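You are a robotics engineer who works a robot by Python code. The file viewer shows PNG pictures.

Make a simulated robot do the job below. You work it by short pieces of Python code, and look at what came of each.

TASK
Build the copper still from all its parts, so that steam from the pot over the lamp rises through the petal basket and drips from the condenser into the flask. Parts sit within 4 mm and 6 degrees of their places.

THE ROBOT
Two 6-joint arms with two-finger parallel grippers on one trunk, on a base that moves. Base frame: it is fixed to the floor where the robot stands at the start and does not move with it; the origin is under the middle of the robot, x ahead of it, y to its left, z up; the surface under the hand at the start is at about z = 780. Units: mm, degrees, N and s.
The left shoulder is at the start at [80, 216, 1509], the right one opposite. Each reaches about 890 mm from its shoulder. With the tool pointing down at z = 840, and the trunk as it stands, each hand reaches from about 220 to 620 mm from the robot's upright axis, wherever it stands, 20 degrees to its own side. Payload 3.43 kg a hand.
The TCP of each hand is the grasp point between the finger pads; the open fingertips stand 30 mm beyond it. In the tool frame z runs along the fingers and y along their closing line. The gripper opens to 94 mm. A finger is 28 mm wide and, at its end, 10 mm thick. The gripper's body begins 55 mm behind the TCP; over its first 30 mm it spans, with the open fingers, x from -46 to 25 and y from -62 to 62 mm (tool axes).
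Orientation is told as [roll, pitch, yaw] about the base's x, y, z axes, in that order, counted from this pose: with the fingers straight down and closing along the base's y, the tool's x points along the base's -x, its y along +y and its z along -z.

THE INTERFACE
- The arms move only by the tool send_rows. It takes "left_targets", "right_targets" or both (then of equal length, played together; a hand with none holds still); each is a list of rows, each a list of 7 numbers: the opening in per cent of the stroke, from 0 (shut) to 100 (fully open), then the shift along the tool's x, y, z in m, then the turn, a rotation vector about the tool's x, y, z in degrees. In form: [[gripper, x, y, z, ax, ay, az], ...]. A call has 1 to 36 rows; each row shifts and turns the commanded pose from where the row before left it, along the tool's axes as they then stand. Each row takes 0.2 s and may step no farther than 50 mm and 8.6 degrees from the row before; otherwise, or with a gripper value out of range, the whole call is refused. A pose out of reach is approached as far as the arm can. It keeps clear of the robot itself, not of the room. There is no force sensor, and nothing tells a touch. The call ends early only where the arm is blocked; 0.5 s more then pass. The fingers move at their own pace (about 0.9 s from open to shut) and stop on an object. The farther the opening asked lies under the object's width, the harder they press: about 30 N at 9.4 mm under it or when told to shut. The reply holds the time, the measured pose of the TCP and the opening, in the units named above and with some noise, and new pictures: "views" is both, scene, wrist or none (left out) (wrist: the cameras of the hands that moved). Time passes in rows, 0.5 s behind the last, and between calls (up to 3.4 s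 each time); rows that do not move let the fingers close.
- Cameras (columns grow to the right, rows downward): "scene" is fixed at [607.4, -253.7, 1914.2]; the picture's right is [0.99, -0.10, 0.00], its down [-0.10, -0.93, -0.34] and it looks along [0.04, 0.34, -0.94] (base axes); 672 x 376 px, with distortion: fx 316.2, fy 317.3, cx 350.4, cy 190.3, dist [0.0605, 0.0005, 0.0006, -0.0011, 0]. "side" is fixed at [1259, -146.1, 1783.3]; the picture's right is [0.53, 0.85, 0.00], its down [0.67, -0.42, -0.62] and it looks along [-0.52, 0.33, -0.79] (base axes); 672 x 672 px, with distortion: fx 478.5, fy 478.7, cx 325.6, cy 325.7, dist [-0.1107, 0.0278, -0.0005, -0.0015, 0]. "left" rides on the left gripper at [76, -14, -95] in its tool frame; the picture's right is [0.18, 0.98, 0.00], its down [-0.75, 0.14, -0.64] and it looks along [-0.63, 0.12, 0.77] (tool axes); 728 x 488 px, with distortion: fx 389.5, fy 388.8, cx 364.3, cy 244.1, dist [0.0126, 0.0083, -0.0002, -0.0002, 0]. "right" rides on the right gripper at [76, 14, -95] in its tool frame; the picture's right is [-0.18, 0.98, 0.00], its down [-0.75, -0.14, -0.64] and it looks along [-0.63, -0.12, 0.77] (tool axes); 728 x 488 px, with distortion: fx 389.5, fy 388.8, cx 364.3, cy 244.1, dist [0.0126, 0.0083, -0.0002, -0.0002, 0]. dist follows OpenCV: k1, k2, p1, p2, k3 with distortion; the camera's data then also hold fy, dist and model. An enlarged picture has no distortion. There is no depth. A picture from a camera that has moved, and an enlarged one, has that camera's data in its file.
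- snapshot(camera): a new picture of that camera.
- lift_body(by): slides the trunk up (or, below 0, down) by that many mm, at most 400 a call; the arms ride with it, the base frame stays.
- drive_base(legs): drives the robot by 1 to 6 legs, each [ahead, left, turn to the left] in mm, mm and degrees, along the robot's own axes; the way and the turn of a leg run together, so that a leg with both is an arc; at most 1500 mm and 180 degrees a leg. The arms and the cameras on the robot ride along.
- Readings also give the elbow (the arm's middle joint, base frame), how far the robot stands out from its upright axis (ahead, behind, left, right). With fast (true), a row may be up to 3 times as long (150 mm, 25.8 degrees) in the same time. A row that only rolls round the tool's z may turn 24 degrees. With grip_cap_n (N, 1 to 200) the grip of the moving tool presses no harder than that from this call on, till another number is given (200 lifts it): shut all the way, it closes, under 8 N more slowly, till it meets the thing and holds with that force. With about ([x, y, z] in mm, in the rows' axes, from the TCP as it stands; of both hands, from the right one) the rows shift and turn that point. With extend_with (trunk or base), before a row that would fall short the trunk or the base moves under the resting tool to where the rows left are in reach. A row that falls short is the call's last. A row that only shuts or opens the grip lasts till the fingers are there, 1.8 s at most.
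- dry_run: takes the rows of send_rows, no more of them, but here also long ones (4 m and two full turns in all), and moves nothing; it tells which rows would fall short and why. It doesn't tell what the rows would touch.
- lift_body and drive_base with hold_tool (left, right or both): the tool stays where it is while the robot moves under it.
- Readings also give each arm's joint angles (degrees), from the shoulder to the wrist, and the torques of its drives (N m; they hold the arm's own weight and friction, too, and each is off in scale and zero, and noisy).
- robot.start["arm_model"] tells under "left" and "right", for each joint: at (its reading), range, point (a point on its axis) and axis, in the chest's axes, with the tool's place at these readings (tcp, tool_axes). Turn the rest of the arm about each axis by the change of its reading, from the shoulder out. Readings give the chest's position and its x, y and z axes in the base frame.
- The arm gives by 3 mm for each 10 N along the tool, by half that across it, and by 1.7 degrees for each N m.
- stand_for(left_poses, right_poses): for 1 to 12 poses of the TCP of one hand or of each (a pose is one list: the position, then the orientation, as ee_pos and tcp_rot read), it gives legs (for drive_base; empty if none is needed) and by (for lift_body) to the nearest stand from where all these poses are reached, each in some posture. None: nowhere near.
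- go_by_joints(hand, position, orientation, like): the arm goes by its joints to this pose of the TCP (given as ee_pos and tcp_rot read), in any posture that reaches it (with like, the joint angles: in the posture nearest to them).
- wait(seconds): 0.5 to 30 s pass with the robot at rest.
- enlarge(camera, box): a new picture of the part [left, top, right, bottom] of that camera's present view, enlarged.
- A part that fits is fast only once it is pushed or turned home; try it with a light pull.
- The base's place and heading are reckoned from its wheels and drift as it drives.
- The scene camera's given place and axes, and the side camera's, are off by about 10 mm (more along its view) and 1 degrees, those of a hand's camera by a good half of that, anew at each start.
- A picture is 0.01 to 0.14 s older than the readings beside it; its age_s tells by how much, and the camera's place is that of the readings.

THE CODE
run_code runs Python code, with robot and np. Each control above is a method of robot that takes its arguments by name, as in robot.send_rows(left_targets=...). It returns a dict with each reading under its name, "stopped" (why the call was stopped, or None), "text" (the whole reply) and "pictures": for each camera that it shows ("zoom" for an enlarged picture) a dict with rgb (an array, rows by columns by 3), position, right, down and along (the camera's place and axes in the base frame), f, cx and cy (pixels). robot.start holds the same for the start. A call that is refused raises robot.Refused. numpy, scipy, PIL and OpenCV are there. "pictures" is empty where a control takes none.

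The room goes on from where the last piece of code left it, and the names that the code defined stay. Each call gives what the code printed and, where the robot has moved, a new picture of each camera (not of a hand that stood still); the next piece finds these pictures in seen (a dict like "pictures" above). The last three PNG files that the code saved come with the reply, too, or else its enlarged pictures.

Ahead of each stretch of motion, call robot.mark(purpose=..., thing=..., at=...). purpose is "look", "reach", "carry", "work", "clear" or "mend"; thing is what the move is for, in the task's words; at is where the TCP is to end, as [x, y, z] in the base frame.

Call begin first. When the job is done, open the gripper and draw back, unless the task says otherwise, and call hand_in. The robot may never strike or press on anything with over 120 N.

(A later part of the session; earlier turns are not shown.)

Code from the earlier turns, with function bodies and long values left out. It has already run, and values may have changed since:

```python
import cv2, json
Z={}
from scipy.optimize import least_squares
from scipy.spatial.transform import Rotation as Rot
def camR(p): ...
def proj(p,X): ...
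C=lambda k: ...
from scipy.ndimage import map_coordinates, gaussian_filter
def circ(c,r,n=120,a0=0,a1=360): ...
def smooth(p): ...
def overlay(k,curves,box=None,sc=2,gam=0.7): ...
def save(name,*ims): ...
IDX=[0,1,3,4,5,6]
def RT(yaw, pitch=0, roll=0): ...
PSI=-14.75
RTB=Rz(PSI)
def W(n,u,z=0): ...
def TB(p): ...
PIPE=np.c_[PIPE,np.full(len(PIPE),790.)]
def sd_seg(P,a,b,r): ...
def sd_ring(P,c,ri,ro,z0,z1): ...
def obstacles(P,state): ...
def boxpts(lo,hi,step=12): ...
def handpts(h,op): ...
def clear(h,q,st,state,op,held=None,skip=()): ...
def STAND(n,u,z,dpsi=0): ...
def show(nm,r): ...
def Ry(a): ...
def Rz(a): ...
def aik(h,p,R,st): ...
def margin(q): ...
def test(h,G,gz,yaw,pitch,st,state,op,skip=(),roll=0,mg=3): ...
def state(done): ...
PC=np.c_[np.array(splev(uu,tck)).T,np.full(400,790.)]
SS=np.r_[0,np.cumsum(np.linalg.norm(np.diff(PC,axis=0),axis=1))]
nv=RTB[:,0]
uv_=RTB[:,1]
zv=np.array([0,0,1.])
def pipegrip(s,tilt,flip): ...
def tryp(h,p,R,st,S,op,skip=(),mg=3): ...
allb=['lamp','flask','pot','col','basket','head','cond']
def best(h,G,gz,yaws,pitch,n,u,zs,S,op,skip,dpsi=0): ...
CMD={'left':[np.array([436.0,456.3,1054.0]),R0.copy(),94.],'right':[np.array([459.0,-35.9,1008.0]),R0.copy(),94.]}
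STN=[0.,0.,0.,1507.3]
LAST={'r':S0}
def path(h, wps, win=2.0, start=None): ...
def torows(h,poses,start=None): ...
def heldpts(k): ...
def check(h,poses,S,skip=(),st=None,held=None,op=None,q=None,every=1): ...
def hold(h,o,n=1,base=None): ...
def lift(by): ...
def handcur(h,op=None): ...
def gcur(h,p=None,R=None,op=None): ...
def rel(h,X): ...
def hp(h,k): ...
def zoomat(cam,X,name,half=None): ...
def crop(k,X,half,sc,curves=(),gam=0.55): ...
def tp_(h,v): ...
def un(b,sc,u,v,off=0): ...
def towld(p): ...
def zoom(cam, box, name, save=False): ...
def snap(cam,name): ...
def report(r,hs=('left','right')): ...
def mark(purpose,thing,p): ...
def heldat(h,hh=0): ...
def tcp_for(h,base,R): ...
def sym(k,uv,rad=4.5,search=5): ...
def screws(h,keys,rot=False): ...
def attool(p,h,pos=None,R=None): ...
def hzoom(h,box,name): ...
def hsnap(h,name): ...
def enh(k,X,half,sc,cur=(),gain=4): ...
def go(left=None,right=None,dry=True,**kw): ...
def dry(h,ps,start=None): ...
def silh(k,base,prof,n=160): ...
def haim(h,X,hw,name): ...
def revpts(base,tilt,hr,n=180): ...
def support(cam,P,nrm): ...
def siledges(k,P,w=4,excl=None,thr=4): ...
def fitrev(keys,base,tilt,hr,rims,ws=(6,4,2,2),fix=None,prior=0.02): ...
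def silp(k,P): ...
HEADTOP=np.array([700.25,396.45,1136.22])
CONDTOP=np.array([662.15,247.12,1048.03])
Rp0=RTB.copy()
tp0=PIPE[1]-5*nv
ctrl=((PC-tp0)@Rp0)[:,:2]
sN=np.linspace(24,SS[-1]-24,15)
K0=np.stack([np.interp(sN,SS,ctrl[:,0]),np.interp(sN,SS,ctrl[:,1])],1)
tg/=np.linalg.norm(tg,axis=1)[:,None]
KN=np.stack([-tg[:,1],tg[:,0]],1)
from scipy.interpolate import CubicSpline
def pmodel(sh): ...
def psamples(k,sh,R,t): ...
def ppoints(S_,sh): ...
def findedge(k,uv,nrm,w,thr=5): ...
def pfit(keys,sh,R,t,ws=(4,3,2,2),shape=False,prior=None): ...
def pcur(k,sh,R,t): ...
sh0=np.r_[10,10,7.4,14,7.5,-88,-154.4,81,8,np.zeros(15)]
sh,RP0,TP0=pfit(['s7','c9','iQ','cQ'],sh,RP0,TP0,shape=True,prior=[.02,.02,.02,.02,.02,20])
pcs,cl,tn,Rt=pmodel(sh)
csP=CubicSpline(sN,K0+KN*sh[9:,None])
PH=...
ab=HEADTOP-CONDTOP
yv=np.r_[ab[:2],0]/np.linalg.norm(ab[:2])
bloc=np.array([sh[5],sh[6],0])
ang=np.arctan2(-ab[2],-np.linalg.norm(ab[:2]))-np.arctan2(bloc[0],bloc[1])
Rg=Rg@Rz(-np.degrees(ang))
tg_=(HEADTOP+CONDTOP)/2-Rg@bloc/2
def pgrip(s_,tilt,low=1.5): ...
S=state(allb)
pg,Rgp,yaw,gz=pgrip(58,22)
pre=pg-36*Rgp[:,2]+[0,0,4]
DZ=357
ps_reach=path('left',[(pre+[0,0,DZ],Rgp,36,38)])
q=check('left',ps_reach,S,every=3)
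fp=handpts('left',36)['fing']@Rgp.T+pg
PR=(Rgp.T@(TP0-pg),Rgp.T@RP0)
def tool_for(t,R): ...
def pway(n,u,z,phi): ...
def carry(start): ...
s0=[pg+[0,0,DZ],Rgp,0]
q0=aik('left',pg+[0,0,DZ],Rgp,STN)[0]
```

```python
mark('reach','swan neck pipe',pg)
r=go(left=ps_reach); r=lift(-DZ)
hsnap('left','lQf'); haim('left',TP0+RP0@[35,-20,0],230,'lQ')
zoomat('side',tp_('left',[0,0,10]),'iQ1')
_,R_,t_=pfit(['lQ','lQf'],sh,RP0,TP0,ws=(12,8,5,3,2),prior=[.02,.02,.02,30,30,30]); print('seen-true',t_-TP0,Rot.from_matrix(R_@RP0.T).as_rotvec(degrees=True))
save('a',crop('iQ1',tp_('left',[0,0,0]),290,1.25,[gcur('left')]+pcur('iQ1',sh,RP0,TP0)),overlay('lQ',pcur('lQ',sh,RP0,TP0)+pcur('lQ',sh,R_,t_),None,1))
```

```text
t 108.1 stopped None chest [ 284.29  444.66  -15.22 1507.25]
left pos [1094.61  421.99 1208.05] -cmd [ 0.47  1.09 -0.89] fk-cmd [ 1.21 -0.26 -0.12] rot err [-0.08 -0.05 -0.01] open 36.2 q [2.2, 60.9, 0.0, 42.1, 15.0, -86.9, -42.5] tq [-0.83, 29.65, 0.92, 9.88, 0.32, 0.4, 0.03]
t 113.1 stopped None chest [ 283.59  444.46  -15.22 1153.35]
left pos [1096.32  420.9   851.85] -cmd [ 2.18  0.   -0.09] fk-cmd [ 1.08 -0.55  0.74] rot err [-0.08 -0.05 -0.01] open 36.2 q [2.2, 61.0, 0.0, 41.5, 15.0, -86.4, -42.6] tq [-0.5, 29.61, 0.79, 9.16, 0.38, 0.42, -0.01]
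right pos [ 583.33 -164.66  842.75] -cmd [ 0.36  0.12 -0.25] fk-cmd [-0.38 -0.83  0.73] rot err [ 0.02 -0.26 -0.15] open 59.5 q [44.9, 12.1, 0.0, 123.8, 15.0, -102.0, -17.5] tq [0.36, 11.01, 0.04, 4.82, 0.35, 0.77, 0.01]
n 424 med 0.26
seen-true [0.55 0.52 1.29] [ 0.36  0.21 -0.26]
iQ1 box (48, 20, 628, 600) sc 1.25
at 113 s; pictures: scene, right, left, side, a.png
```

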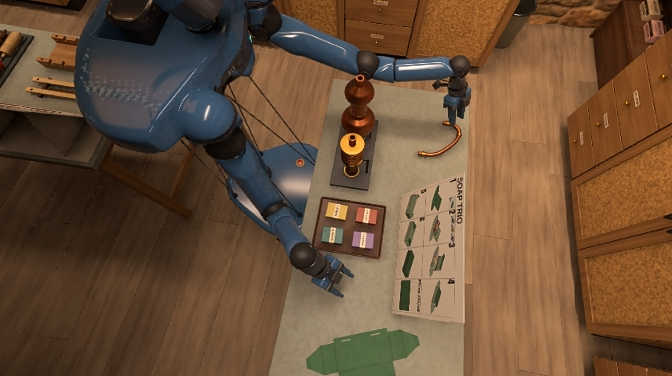

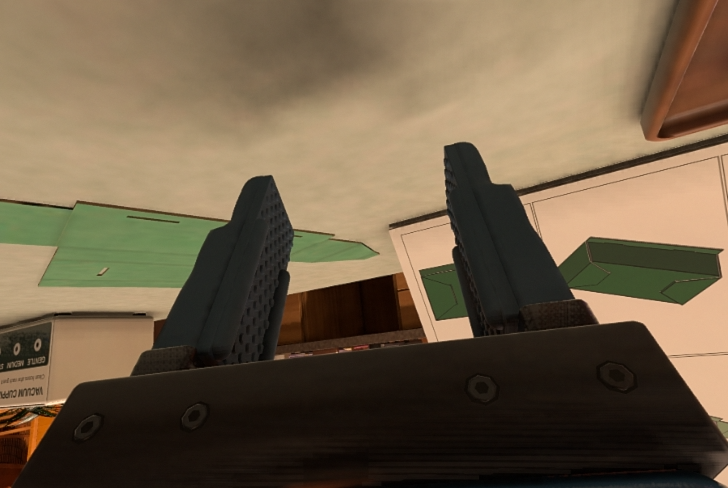

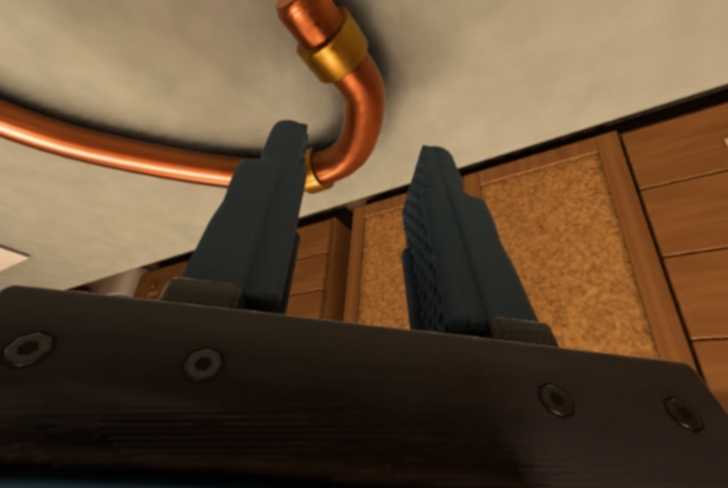

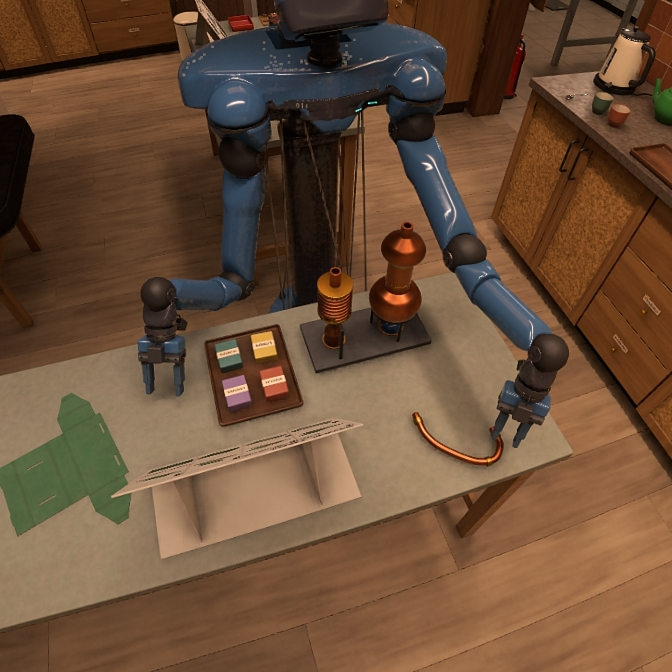

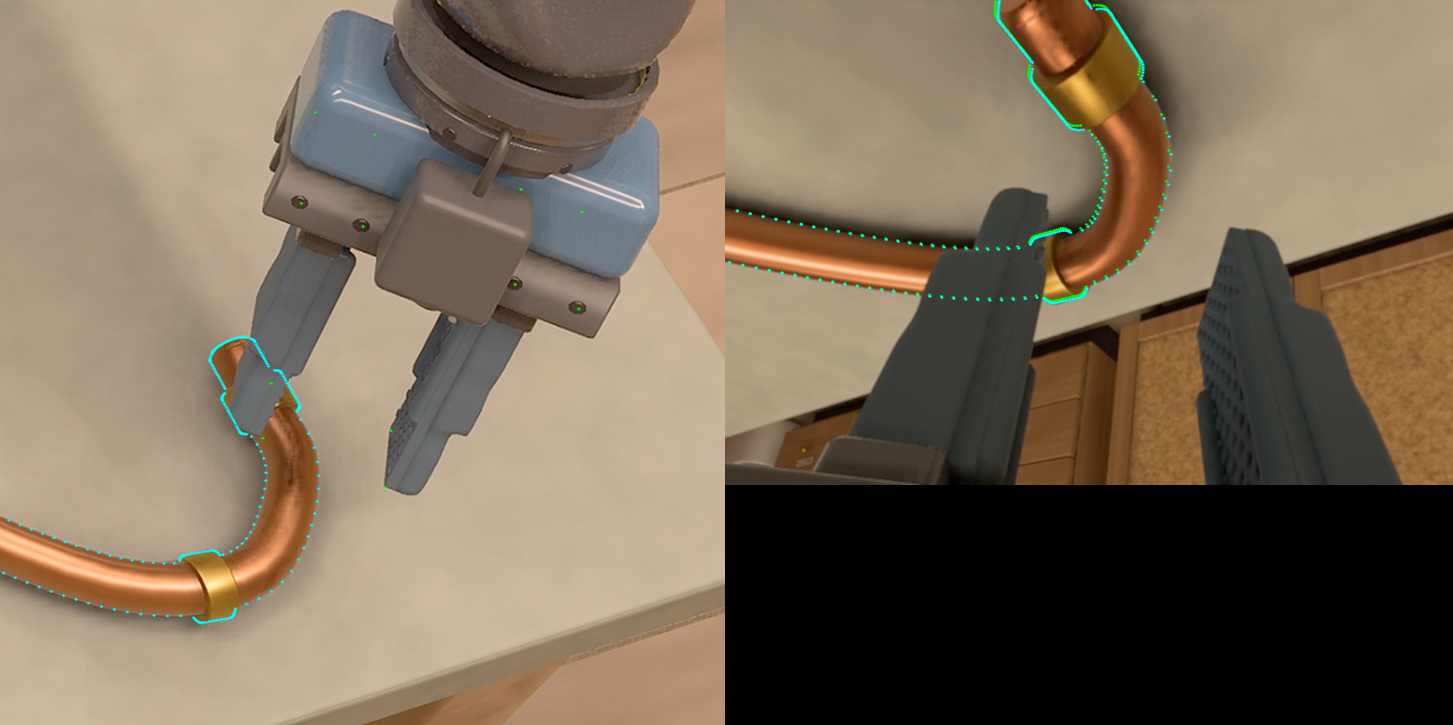

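```python
CMD['left'][0]=CMD['left'][0]+[-0.5,-0.35,-0.3]
ps=path('left',[(pg+[0,0,24],None,36,14),(pg+[0,0,5],None,34,12),(pg,None,34,6)],win=1.5)
PW=PH@RP0.T+TP0; dmin=[np.linalg.norm((handpts('left',o_)['fing']@R_.T+p_)[:,None]-PW[None],axis=2).min() for p_,R_,o_ in ps]; print(np.array(dmin))
assert min(dmin)>4.5
mark('reach','swan neck pipe',pg)
r=go(left=ps+[ps[-1]]+hold('left',0,1,ps[-1]))
hsnap('left','lQ1f'); haim('left',TP0+RP0@[30,-10,0],260,'lQ1')
for cam in ('side','scene'): zoomat(cam,[1035,355,790],cam[1]+'Q2')
_,R_,t_=pfit(['iQ2','cQ2'],sh,RP0,TP0,ws=(10,6,4,2,2)); print('moved',t_-TP0,Rot.from_matrix(R_@RP0.T).as_rotvec(degrees=True))
save('a',overlay('iQ2',pcur('iQ2',sh,R_,t_),(0,100,672,560),1.1),overlay('lQ1',pcur('lQ1',sh,R_,t_),None,1))
```

```text
[18.12 14.33 12.54  8.34  6.79  6.39]
t 115.1 stopped None chest [ 283.39  444.55  -15.22 1153.35]
left pos [1103.07  411.03  813.95] -cmd [ 1.54  1.42 -0.61] fk-cmd [1.06 0.14 0.35] rot err [-0.07  0.29 -0.12] open 17.6 q [1.5, 65.8, 0.0, 24.8, 15.5, -75.0, -45.1] tq [-0.59, 31.32, 0.89, 9.03, 0.44, 0.43, -0.08]
n 677 med 0.26
moved [ 0.92  0.89 -0.44] [-0.5  -0.26 -0.37]
at 115 s; pictures: scene, left, side, a.png
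```

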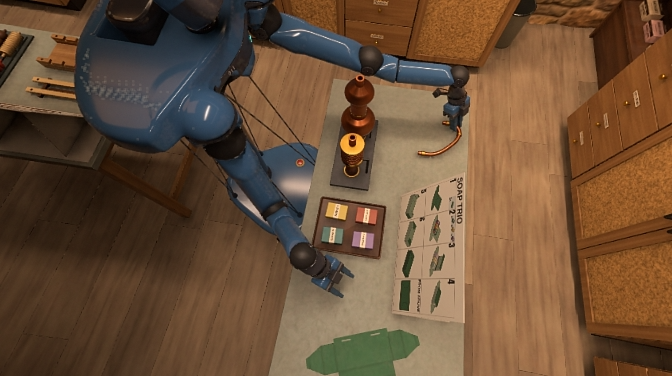

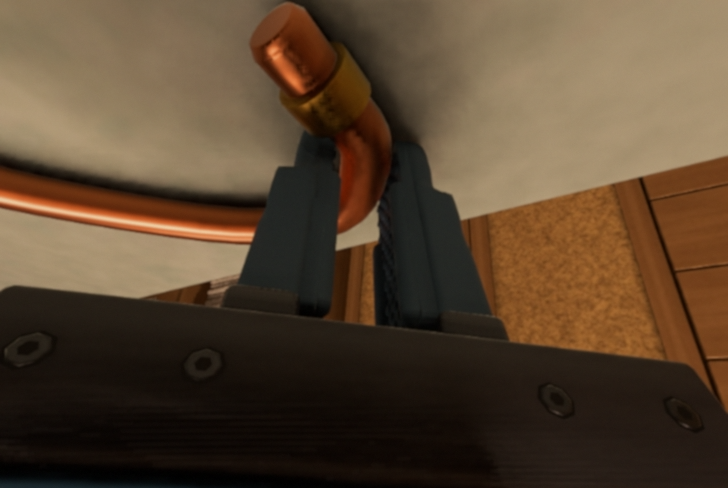

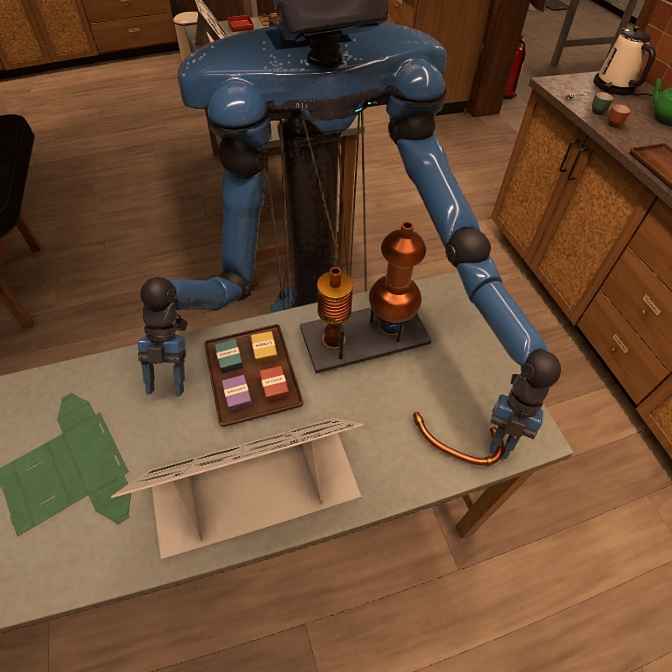

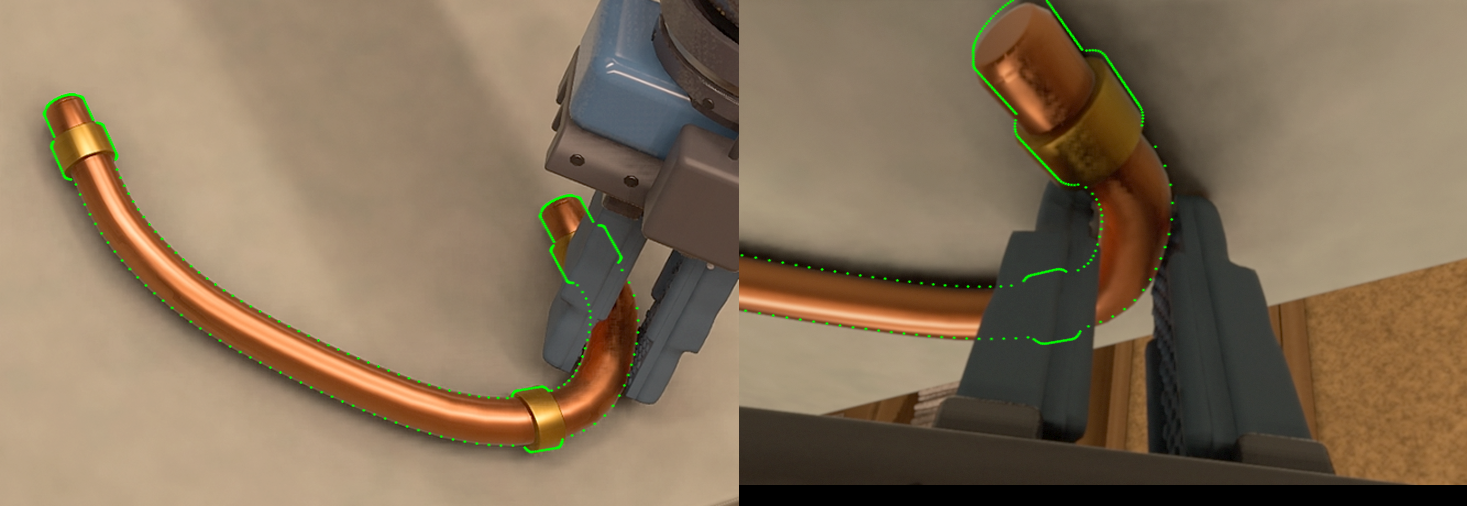

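```python
PR=(CMD['left'][1].T@(t_-CMD['left'][0]),CMD['left'][1].T@R_)
def pipenow(): return CMD['left'][1]@PR[1],CMD['left'][0]+CMD['left'][1]@PR[0]
mark('carry','swan neck pipe',tool_for(tg_,Rg)[0])
r=lift(40)
hsnap('left','lQ2f')
for cam in ('side','scene'): zoomat(cam,[1035,355,830],cam[1]+'Q3')
Rn,tn_=pipenow()
_,R_,t_=pfit(['iQ3','cQ3'],sh,Rn,tn_,ws=(10,6,4,2,2)); print('moved',t_-tn_,Rot.from_matrix(R_@Rn.T).as_rotvec(degrees=True))
save('a',overlay('iQ3',pcur('iQ3',sh,R_,t_),(0,100,672,560),1.1),np.dstack([Z['lQ1f']['rgb'][...,0],Z['lQ2f']['rgb'][...,0],Z['lQ2f']['rgb'][...,0]]))
```

```text
t 116.2 stopped None chest [ 285.29  444.86  -15.22 1190.15]
left pos [1103.67  410.14  854.25] -cmd [ 2.15  0.52 -0.31] fk-cmd [2.27 0.08 0.04] rot err [ 0.12  0.19 -0.05] open 17.6 q [1.4, 65.3, 0.0, 26.5, 15.2, -76.1, -44.8] tq [-0.79, 32.77, 0.68, 10.28, 0.57, 0.38, 0.07]
right pos [ 584.83 -164.65  882.05] -cmd [ 1.86  0.13 -0.95] fk-cmd [ 1.05 -0.48 -0.71] rot err [ 0.08 -0.17 -0.15] open 59.5 q [44.9, 12.4, 0.0, 123.9, 15.0, -102.5, -17.4] tq [-0.59, 11.78, 0.0, 4.94, 0.28, 0.6, 0.01]
n 685 med 0.25
moved [ 0.03 -0.02 -1.26] [ 0.06 -0.09  0.01]
at 116 s; pictures: scene, right, left, side, a.png
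```

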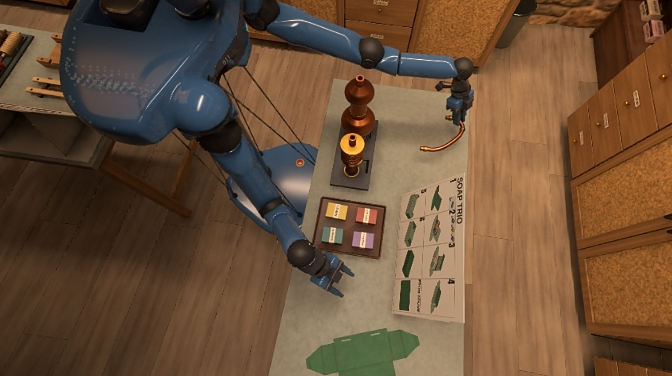

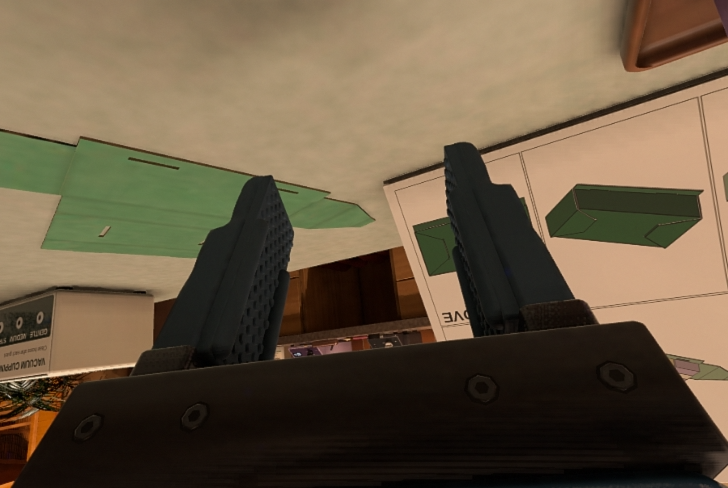

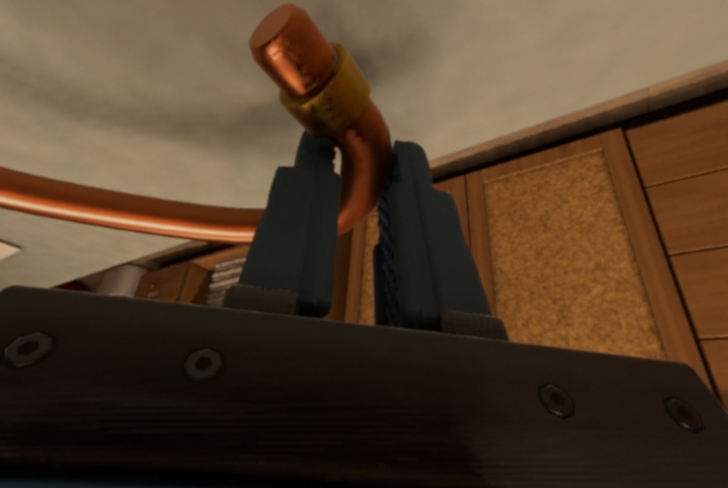

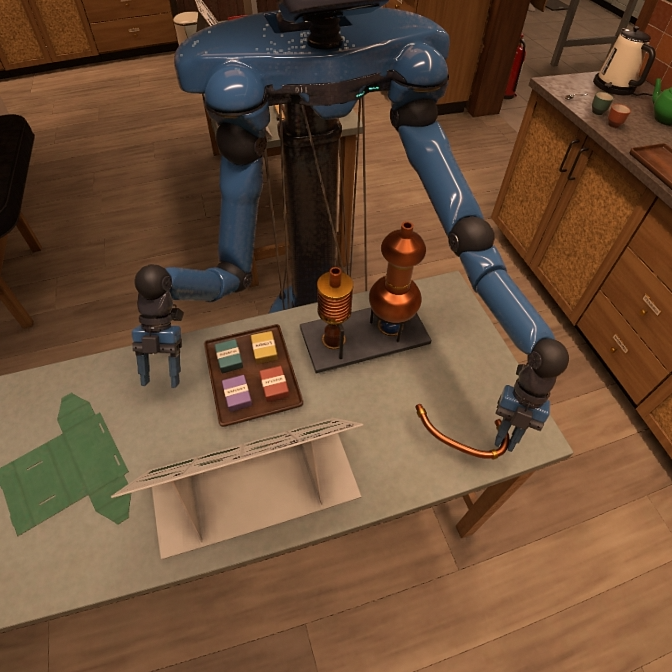

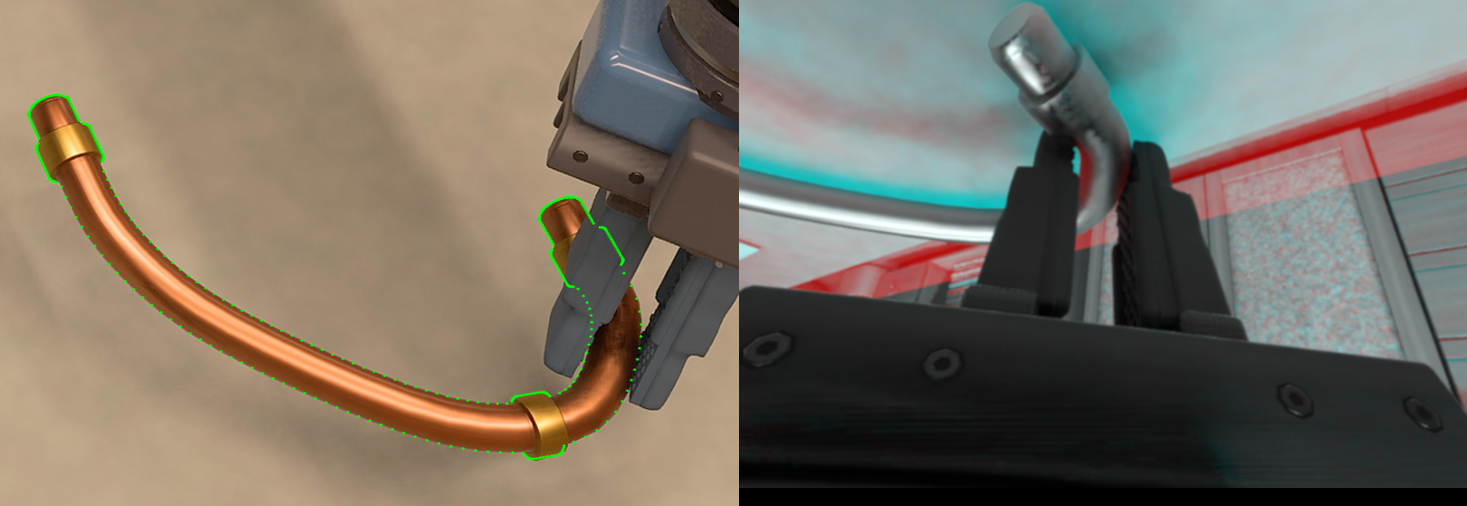

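```python
mark('carry','swan neck pipe',tool_for(tg_,Rg)[0])
r=lift(315)
def carry():
    p1,R1=tool_for(tg_+[0,0,14.2+7],Rg)
    return path('left',[(*pway(420,-200,1215,14),None,30),(*pway(285,-255,1262,42),None,32),(*pway(170,-283,1264,72),None,26),(p1+[0,0,30],R1,None,14),(p1,R1,None,10)])
ps=carry(); check('left',ps,S,held=PH@PR[1].T+PR[0],op=17,every=3); print(len(ps))
r=go(left=ps)
hsnap('left','lQ3f')
Rn,tn_=pipenow()
zoomat('side',tn_+Rn@[-20,-77,0],'iQ4',62); zoomat('scene',tn_+Rn@[-25,-77,0],'cQ4',75)
_,R_,t_=pfit(['iQ4','cQ4'],sh,Rn,tn_,ws=(12,8,5,3,2,2)); print('moved',t_-tn_,Rot.from_matrix(R_@Rn.T).as_rotvec(degrees=True))
print('A',t_-HEADTOP,'B',t_+R_@bloc-CONDTOP,'leg dir',R_[:,0]*100)
soc=[circ(HEADTOP,8.35,30),circ(CONDTOP,8.6,30)]
save('a',overlay('iQ4',pcur('iQ4',sh,R_,t_)+soc,None,1.3))
save('b',overlay('cQ4',pcur('cQ4',sh,R_,t_)+soc,(200,0,480,378),2.4),overlay('lQ3f',pcur('lQ3f',sh,R_,t_)+soc,(150,0,550,330),1.8))
```

```text
t 120.9 stopped None chest [ 284.69  445.36  -15.22 1504.45]
left pos [1103.27  409.74 1168.35] -cmd [ 1.75  0.12 -1.21] fk-cmd [1.76 0.56 0.  ] rot err [ 0.12  0.19 -0.05] open 17.6 q [1.4, 65.1, 0.0, 27.0, 15.2, -76.3, -44.7] tq [-0.85, 32.81, 0.75, 9.62, 0.56, 0.48, -0.01]
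right pos [ 582.83 -165.16 1196.05] -cmd [-0.14 -0.38 -1.95] fk-cmd [0.64 0.42 0.3 ] rot err [ 0.08 -0.17 -0.15] open 59.5 q [44.9, 12.5, 0.0, 124.1, 15.1, -102.7, -17.4] tq [-0.04, 11.92, 0.09, 4.82, 0.2, 0.66, 0.08]
0 [ 523. -165. 1172.] [1, 60, 38, 15, -81, -43] mg34 dq11 [(207.4, 'upper', 'head'), (276.7, 'upper', 'basket')] (208.9, 'head')
3 [ 454. -189. 1201.] [-1, 40, 80, 13, -94, -37] mg21 dq12 [(135.0, 'upper', 'head'), (192.8, 'upper', 'basket')] (158.7, 'head')
6 [ 374. -219. 1231.] [-6, 24, 110, 10, -93, -34] mg22 dq9 [(130.6, 'fore', 'head'), (173.1, 'upper', 'col')] (120.8, 'head')
9 [ 293. -251. 1258.] [-14, 8, 131, 2, -81, -32] mg16 dq6 [(113.1, 'cam', 'head'), (181.8, 'cam', 'basket')] (110.6, 'head')
12 [ 219. -271. 1263.] [-25, -11, 140, -13, -54, -26] mg7 dq10 [(75.1, 'cam', 'head'), (145.6, 'cam', 'basket')] (85.7, 'cond')
15 [ 160. -283. 1255.] [-37, -25, 138, -51, -30, 6] mg9 dq15 [(64.0, 'cam', 'head'), (122.3, 'cam', 'basket')] (68.4, 'head')
18 [ 130. -283. 1228.] [-41, -31, 129, -103, -27, 55] mg18 dq17 [(53.4, 'cam', 'head'), (94.3, 'cam', 'col')] (43.1, 'head')
21 [ 121. -283. 1200.] [-43, -31, 122, -121, -32, 72] mg25 dq3 [(38.3, 'cam', 'head'), (73.8, 'cam', 'col')] (16.5, 'cond')
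23 [ 121. -283. 1190.] [-43, -31, 120, -123, -33, 75] mg27 dq1 [(30.2, 'fing', 'head'), (67.4, 'cam', 'col')] (6.8, 'cond')
24
t 126.1 stopped None chest [ 283.99  444.76  -15.22 1504.15]
left pos [ 676.73  397.41 1191.65] -cmd [1.79 0.02 1.25] fk-cmd [ 1.81 -0.4   1.26] rot err [-0.12 -0.06 -0.06] open 17.5 q [-42.1, -30.7, 0.0, 120.0, -123.6, -32.4, 75.4] tq [-1.07, 0.18, 1.17, 11.28, -0.73, -0.31, -0.01]
n 556 med 0.49
moved [ 0.9  -1.84 -0.55] [-0.27 -0.43  0.54]
A [ 0.91 -1.81 20.68] B [ 2.97 -2.64 21.05] leg dir [ -0.88  -0.07 100.  ]
at 126 s; pictures: scene, right, left, side, a.png, b.png
```

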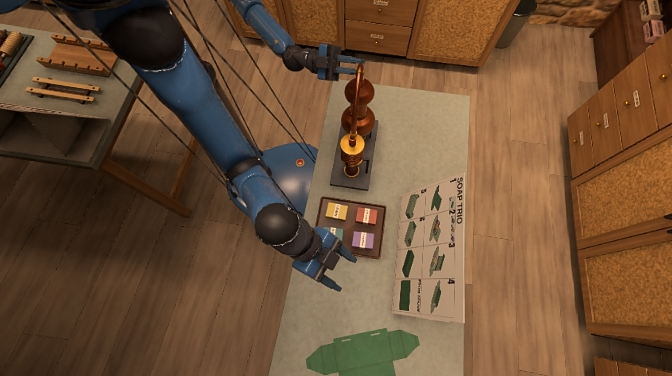

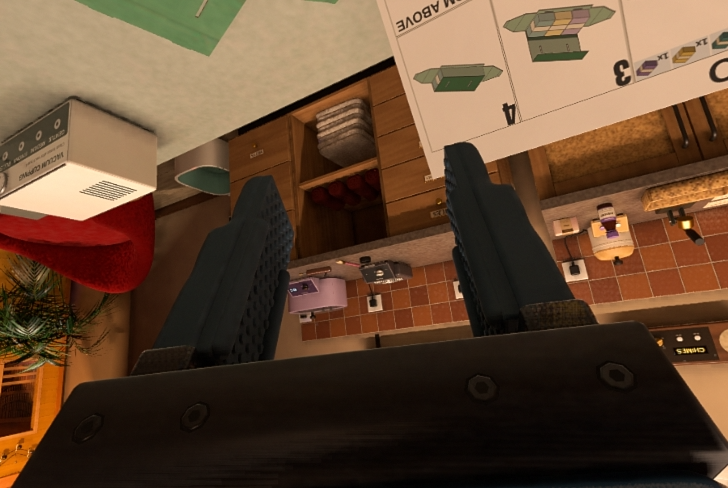

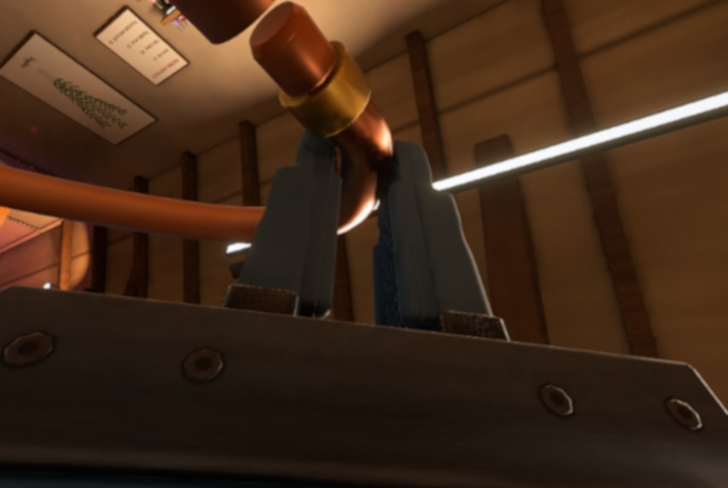

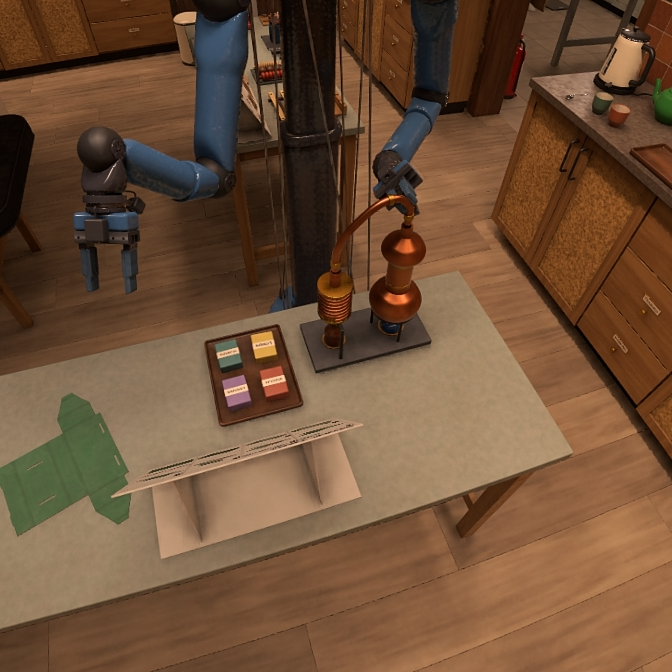

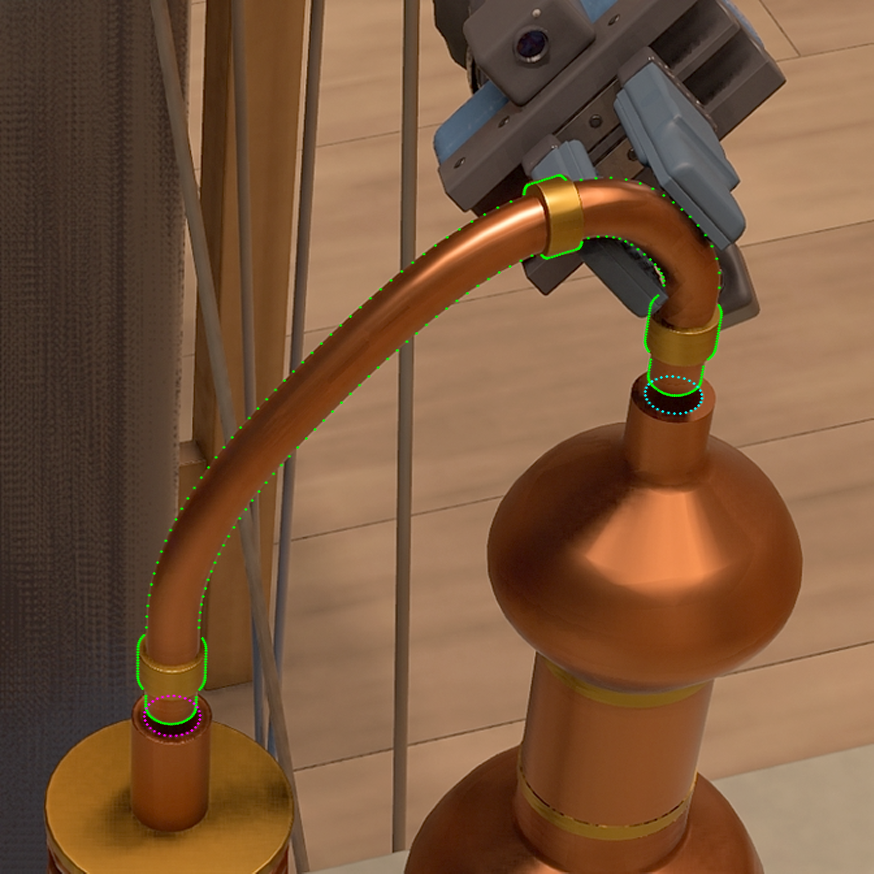

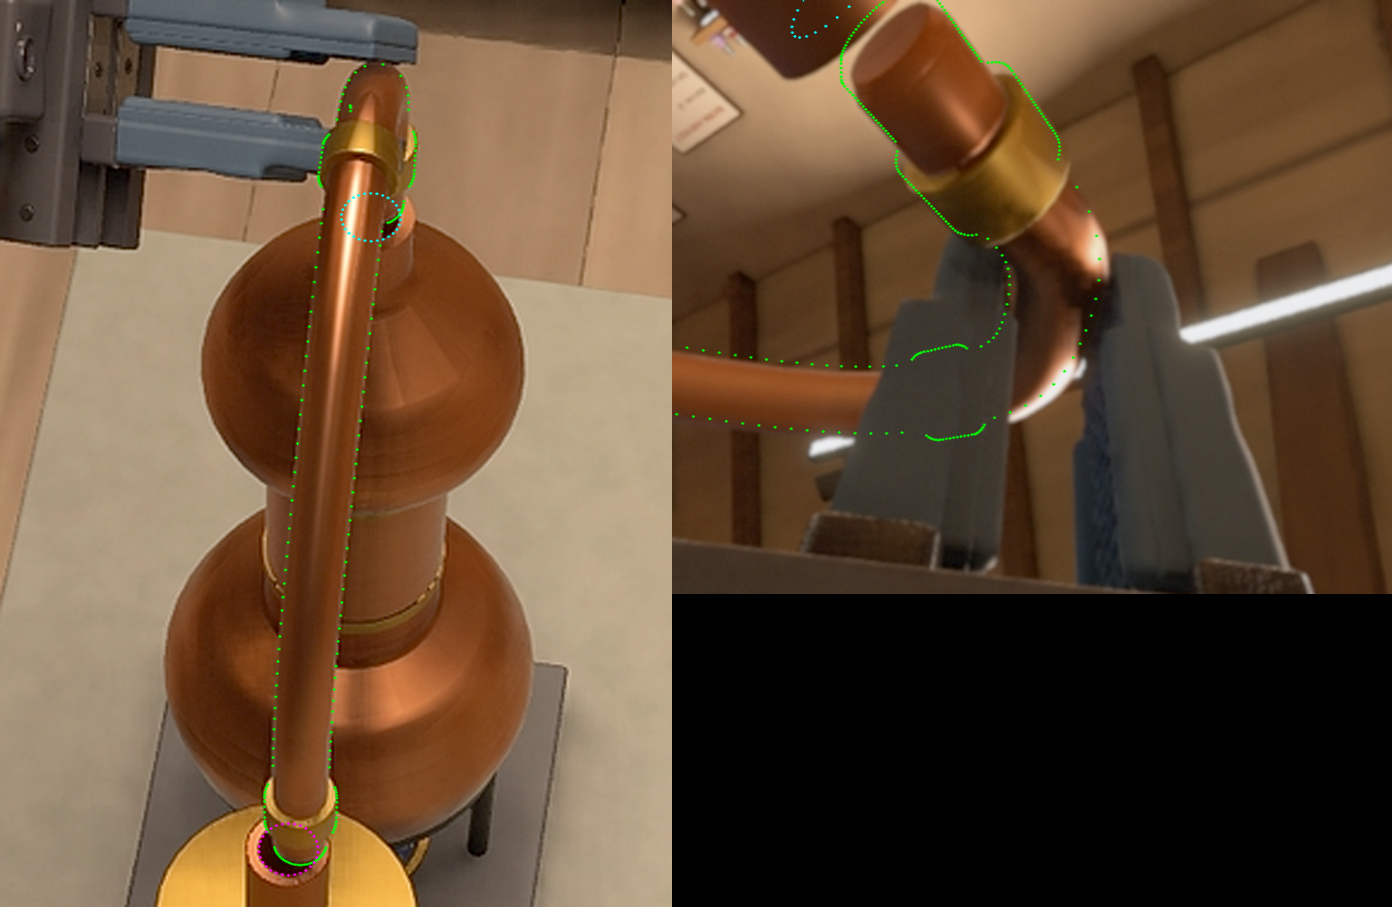

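```python
def adopt(R_,t_):
    Rt_=R_@PR[1].T; CMD['left'][1]=Rt_; CMD['left'][0]=t_-Rt_@PR[0]
def pmeas(tag,ws=(5,3,2,2)):
    Rn,tn_=pipenow()
    zoomat('side',tn_+Rn@[-25,-77,0],'i'+tag,58); zoomat('scene',tn_+Rn@[-30,-77,0],'c'+tag,75)
    zoomat('scene',tn_+Rn@bloc,'cb'+tag); zoomat('scene',tn_+Rn@[10,0,0],'ca'+tag)
    _,R_,t_=pfit(['i'+tag,'c'+tag,'cb'+tag,'ca'+tag],sh,Rn,tn_,ws=ws); print('moved',t_-tn_,Rot.from_matrix(R_@Rn.T).as_rotvec(degrees=True))
    print('A',t_-HEADTOP,'B',t_+R_@bloc-CONDTOP,'leg dir',R_[:,0]*100); return R_,t_
adopt(R_,t_)
p1,R1=tool_for(tg_+[0,0,14.2+2.5],Rg)
mark('carry','swan neck pipe',tool_for(tg_,Rg)[0])
r=go(left=path('left',[(p1,R1,None,3)],win=1))
R_,t_=pmeas('Q5')
def ends(tag,R_,t_,cur=True):
    ims=[]
    for k,X in (('i'+tag,HEADTOP),('i'+tag,CONDTOP),('ca'+tag,HEADTOP),('cb'+tag,CONDTOP)):
        ims.append(crop(k,X+[0,0,8],60 if k[0]=='i' else 50,3 if k[0]=='i' else 3.6,pcur(k,sh,R_,t_)+soc if cur else []))
    return ims
save('a',*ends('Q5',R_,t_)); save('b',*ends('Q5',R_,t_,False))
```

```text
t 126.9 stopped None chest [ 283.89  444.86  -15.22 1504.15]
left pos [ 677.22  400.41 1188.75] -cmd [2.28 3.02 2.85] fk-cmd [1.37 2.4  2.6 ] rot err [ 0.16  0.48 -0.31] open 17.5 q [-41.2, -31.3, 0.0, 120.1, -124.6, -31.2, 77.0] tq [-0.4, 0.4, 0.9, 11.22, -0.84, -0.35, 0.09]
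n 772 med 0.49
moved [0.19 1.19 0.44] [0.02 0.23 0.01]
A [ 0.2   1.22 17.16] B [-0.13  1.18 17.21] leg dir [  0.26  -0.57 100.  ]
iQ5 box (479, 199, 599, 319) sc 3
iQ5 box (64, 466, 184, 586) sc 3
caQ5 box (286, 164, 386, 264) sc 3.6
cbQ5 box (288, 147, 388, 247) sc 3.6
iQ5 box (479, 199, 599, 319) sc 3
iQ5 box (64, 466, 184, 586) sc 3
caQ5 box (286, 164, 386, 264) sc 3.6
cbQ5 box (288, 147, 388, 247) sc 3.6
at 127 s; pictures: scene, left, side, a.png, b.png
```

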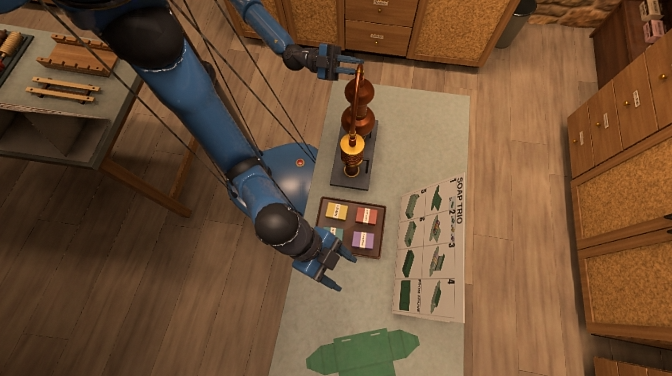

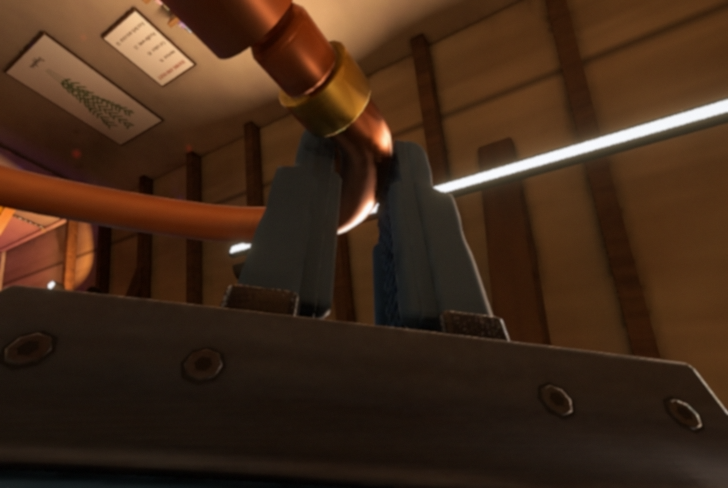

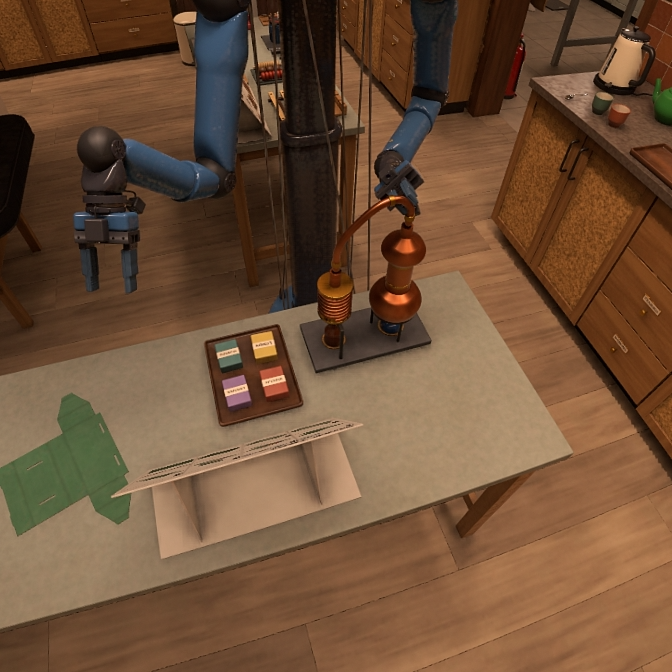

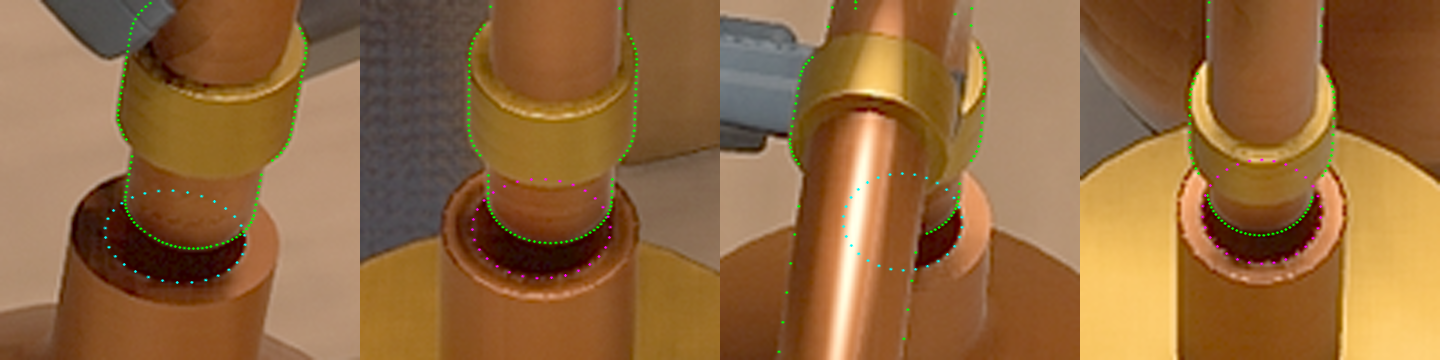

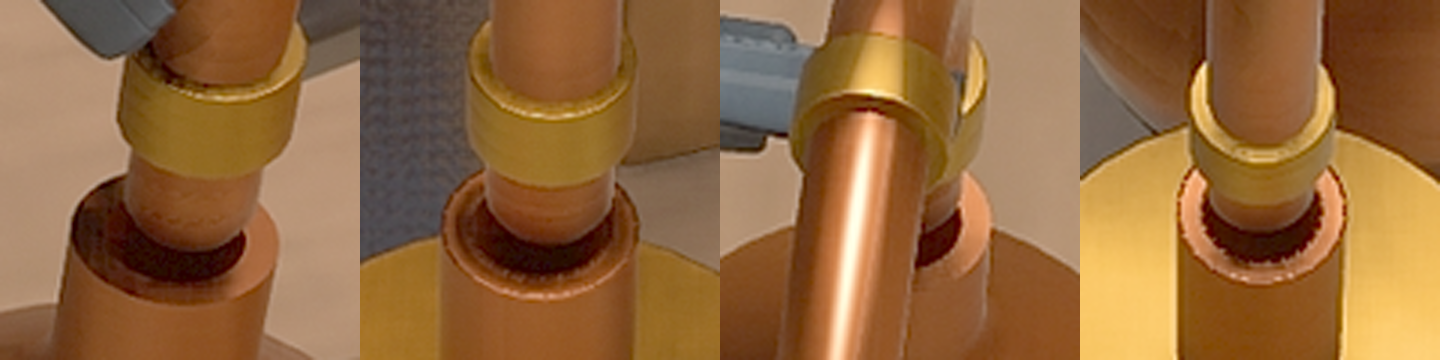

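```python
adopt(R_,t_)
Rcur=CMD['left'][1]@PR[1]
def at_gap(gap,R=None):
    R=Rcur if R is None else R
    return tool_for((HEADTOP+CONDTOP)/2+[0,0,gap]-R@bloc/2,R)
mark('work','swan neck pipe',at_gap(0)[0])
r=go(left=path('left',[(*at_gap(16),None,2),(*at_gap(8),None,3)],win=1))
R_,t_=pmeas('Q6',ws=(4,3,2,2))
save('a',*ends('Q6',R_,t_)); save('b',*ends('Q6',R_,t_,False))
```

```text
t 128.2 stopped None chest [ 283.89  444.76  -15.22 1504.05]
left pos [ 676.43  397.71 1176.75] -cmd [ 1.2   0.35 -0.51] fk-cmd [0.64 0.77 1.12] rot err [ 0.13  0.26 -0.33] open 17.5 q [-41.6, -30.9, 0.0, 118.1, -126.3, -32.4, 78.9] tq [-0.54, 0.53, 0.79, 11.61, -0.66, -0.3, 0.04]
n 749 med 0.5
moved [-0.46 -0.5   0.47] [0.15 0.05 0.05]
A [-0.3  -0.48  8.44] B [-0.56 -0.32  8.12] leg dir [  0.34  -0.84 100.  ]
iQ6 box (480, 181, 600, 301) sc 3
iQ6 box (64, 448, 184, 568) sc 3
caQ6 box (286, 152, 386, 252) sc 3.6
cbQ6 box (288, 138, 388, 238) sc 3.6
iQ6 box (480, 181, 600, 301) sc 3
iQ6 box (64, 448, 184, 568) sc 3
caQ6 box (286, 152, 386, 252) sc 3.6
cbQ6 box (288, 138, 388, 238) sc 3.6
at 128 s; pictures: scene, left, side, a.png, b.png
```

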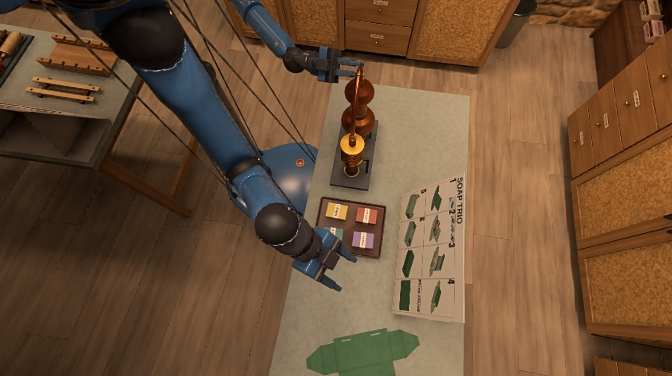

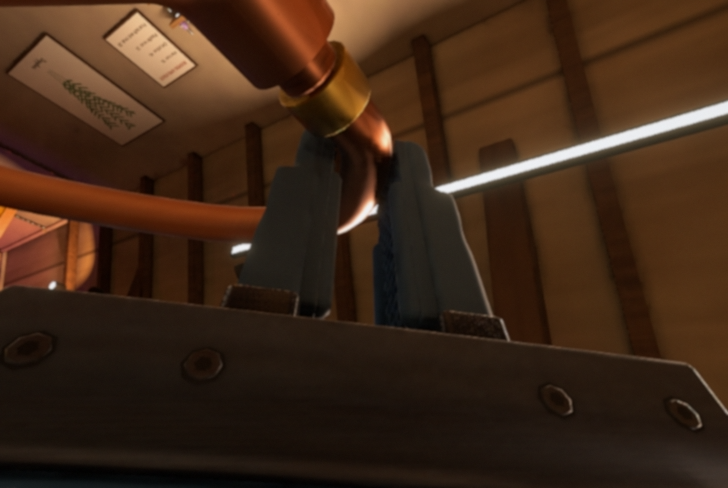

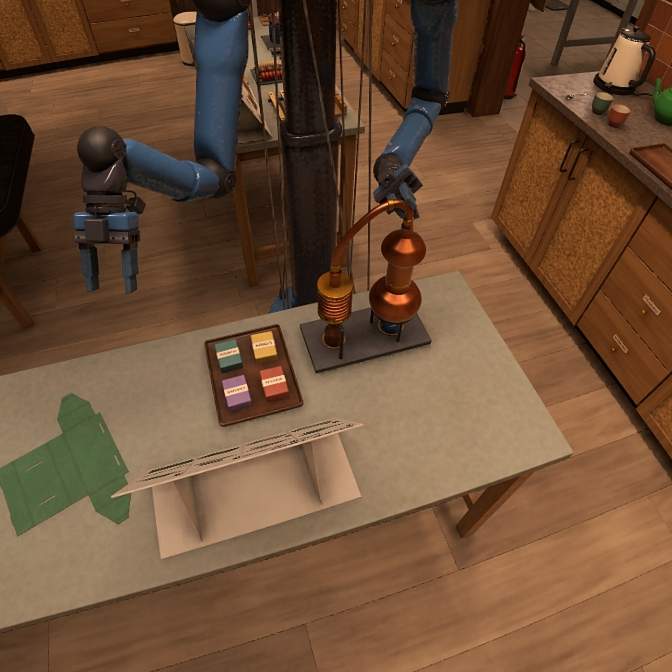

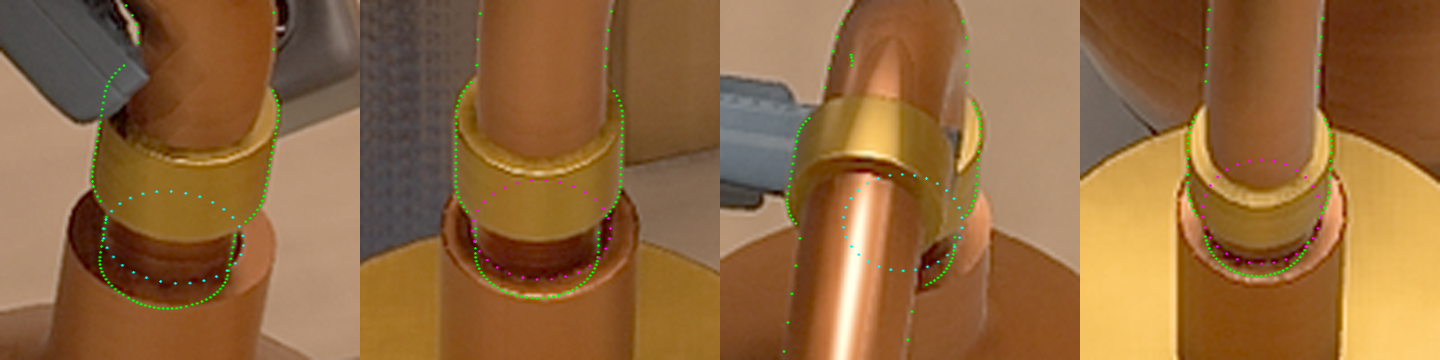

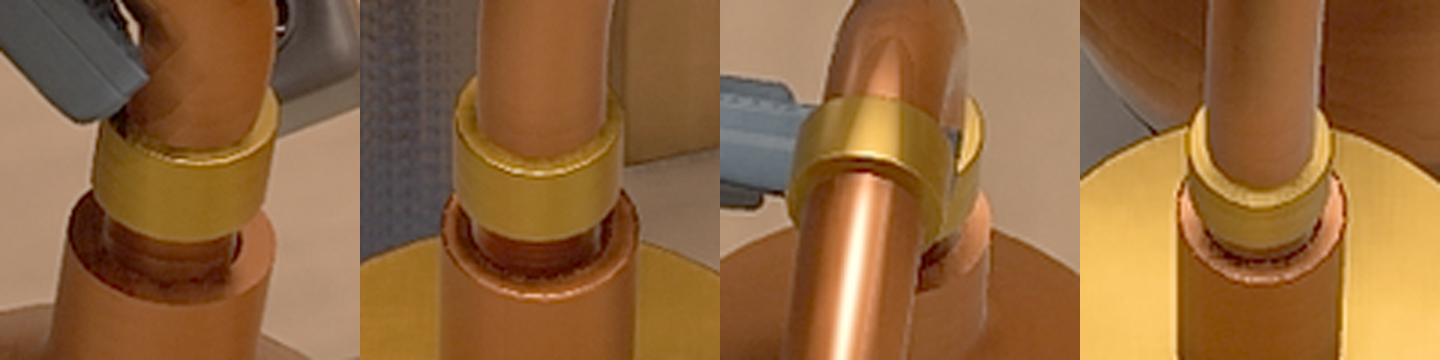

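```python
CMD['left'][0]=CMD['left'][0]+[-0.3,-0.3,0.3]
mark('work','swan neck pipe',at_gap(0)[0])
r=go(left=path('left',[(*at_gap(-1.6),None,3)],win=1))
PR_keep=PR; CMD['left'][0]=CMD['left'][0]+[0,0,1.6]
R_,t_=pmeas('Q7',ws=(4,3,2,2))
CMD['left'][0]=CMD['left'][0]-[0,0,1.6]
save('a',*ends('Q7',R_,t_)); save('b',*ends('Q7',R_,t_,False))
```

```text
t 129.3 stopped None chest [ 283.59  445.06  -15.22 1504.15]
left pos [ 676.02  398.81 1170.45] -cmd [0.8  1.45 2.79] fk-cmd [0.83 1.99 3.38] rot err [-0.09  0.18 -0.42] open 17.5 q [-41.4, -30.7, 0.0, 116.5, -128.4, -33.3, 81.5] tq [-1.4, -0.26, 0.93, 7.96, -0.44, 0.05, 0.15]
n 625 med 0.48
moved [-0.13  0.38  0.33] [-0.15 -0.08  0.05]
A [0.03 0.41 0.31] B [-0.05  0.11  0.68] leg dir [  0.13  -0.31 100.  ]
iQ7 box (480, 164, 600, 284) sc 3
iQ7 box (64, 431, 184, 551) sc 3
caQ7 box (286, 140, 386, 240) sc 3.6
cbQ7 box (288, 129, 388, 229) sc 3.6
iQ7 box (480, 164, 600, 284) sc 3
iQ7 box (64, 431, 184, 551) sc 3
caQ7 box (286, 140, 386, 240) sc 3.6
cbQ7 box (288, 129, 388, 229) sc 3.6
at 129 s; pictures: scene, left, side, a.png, b.png
```

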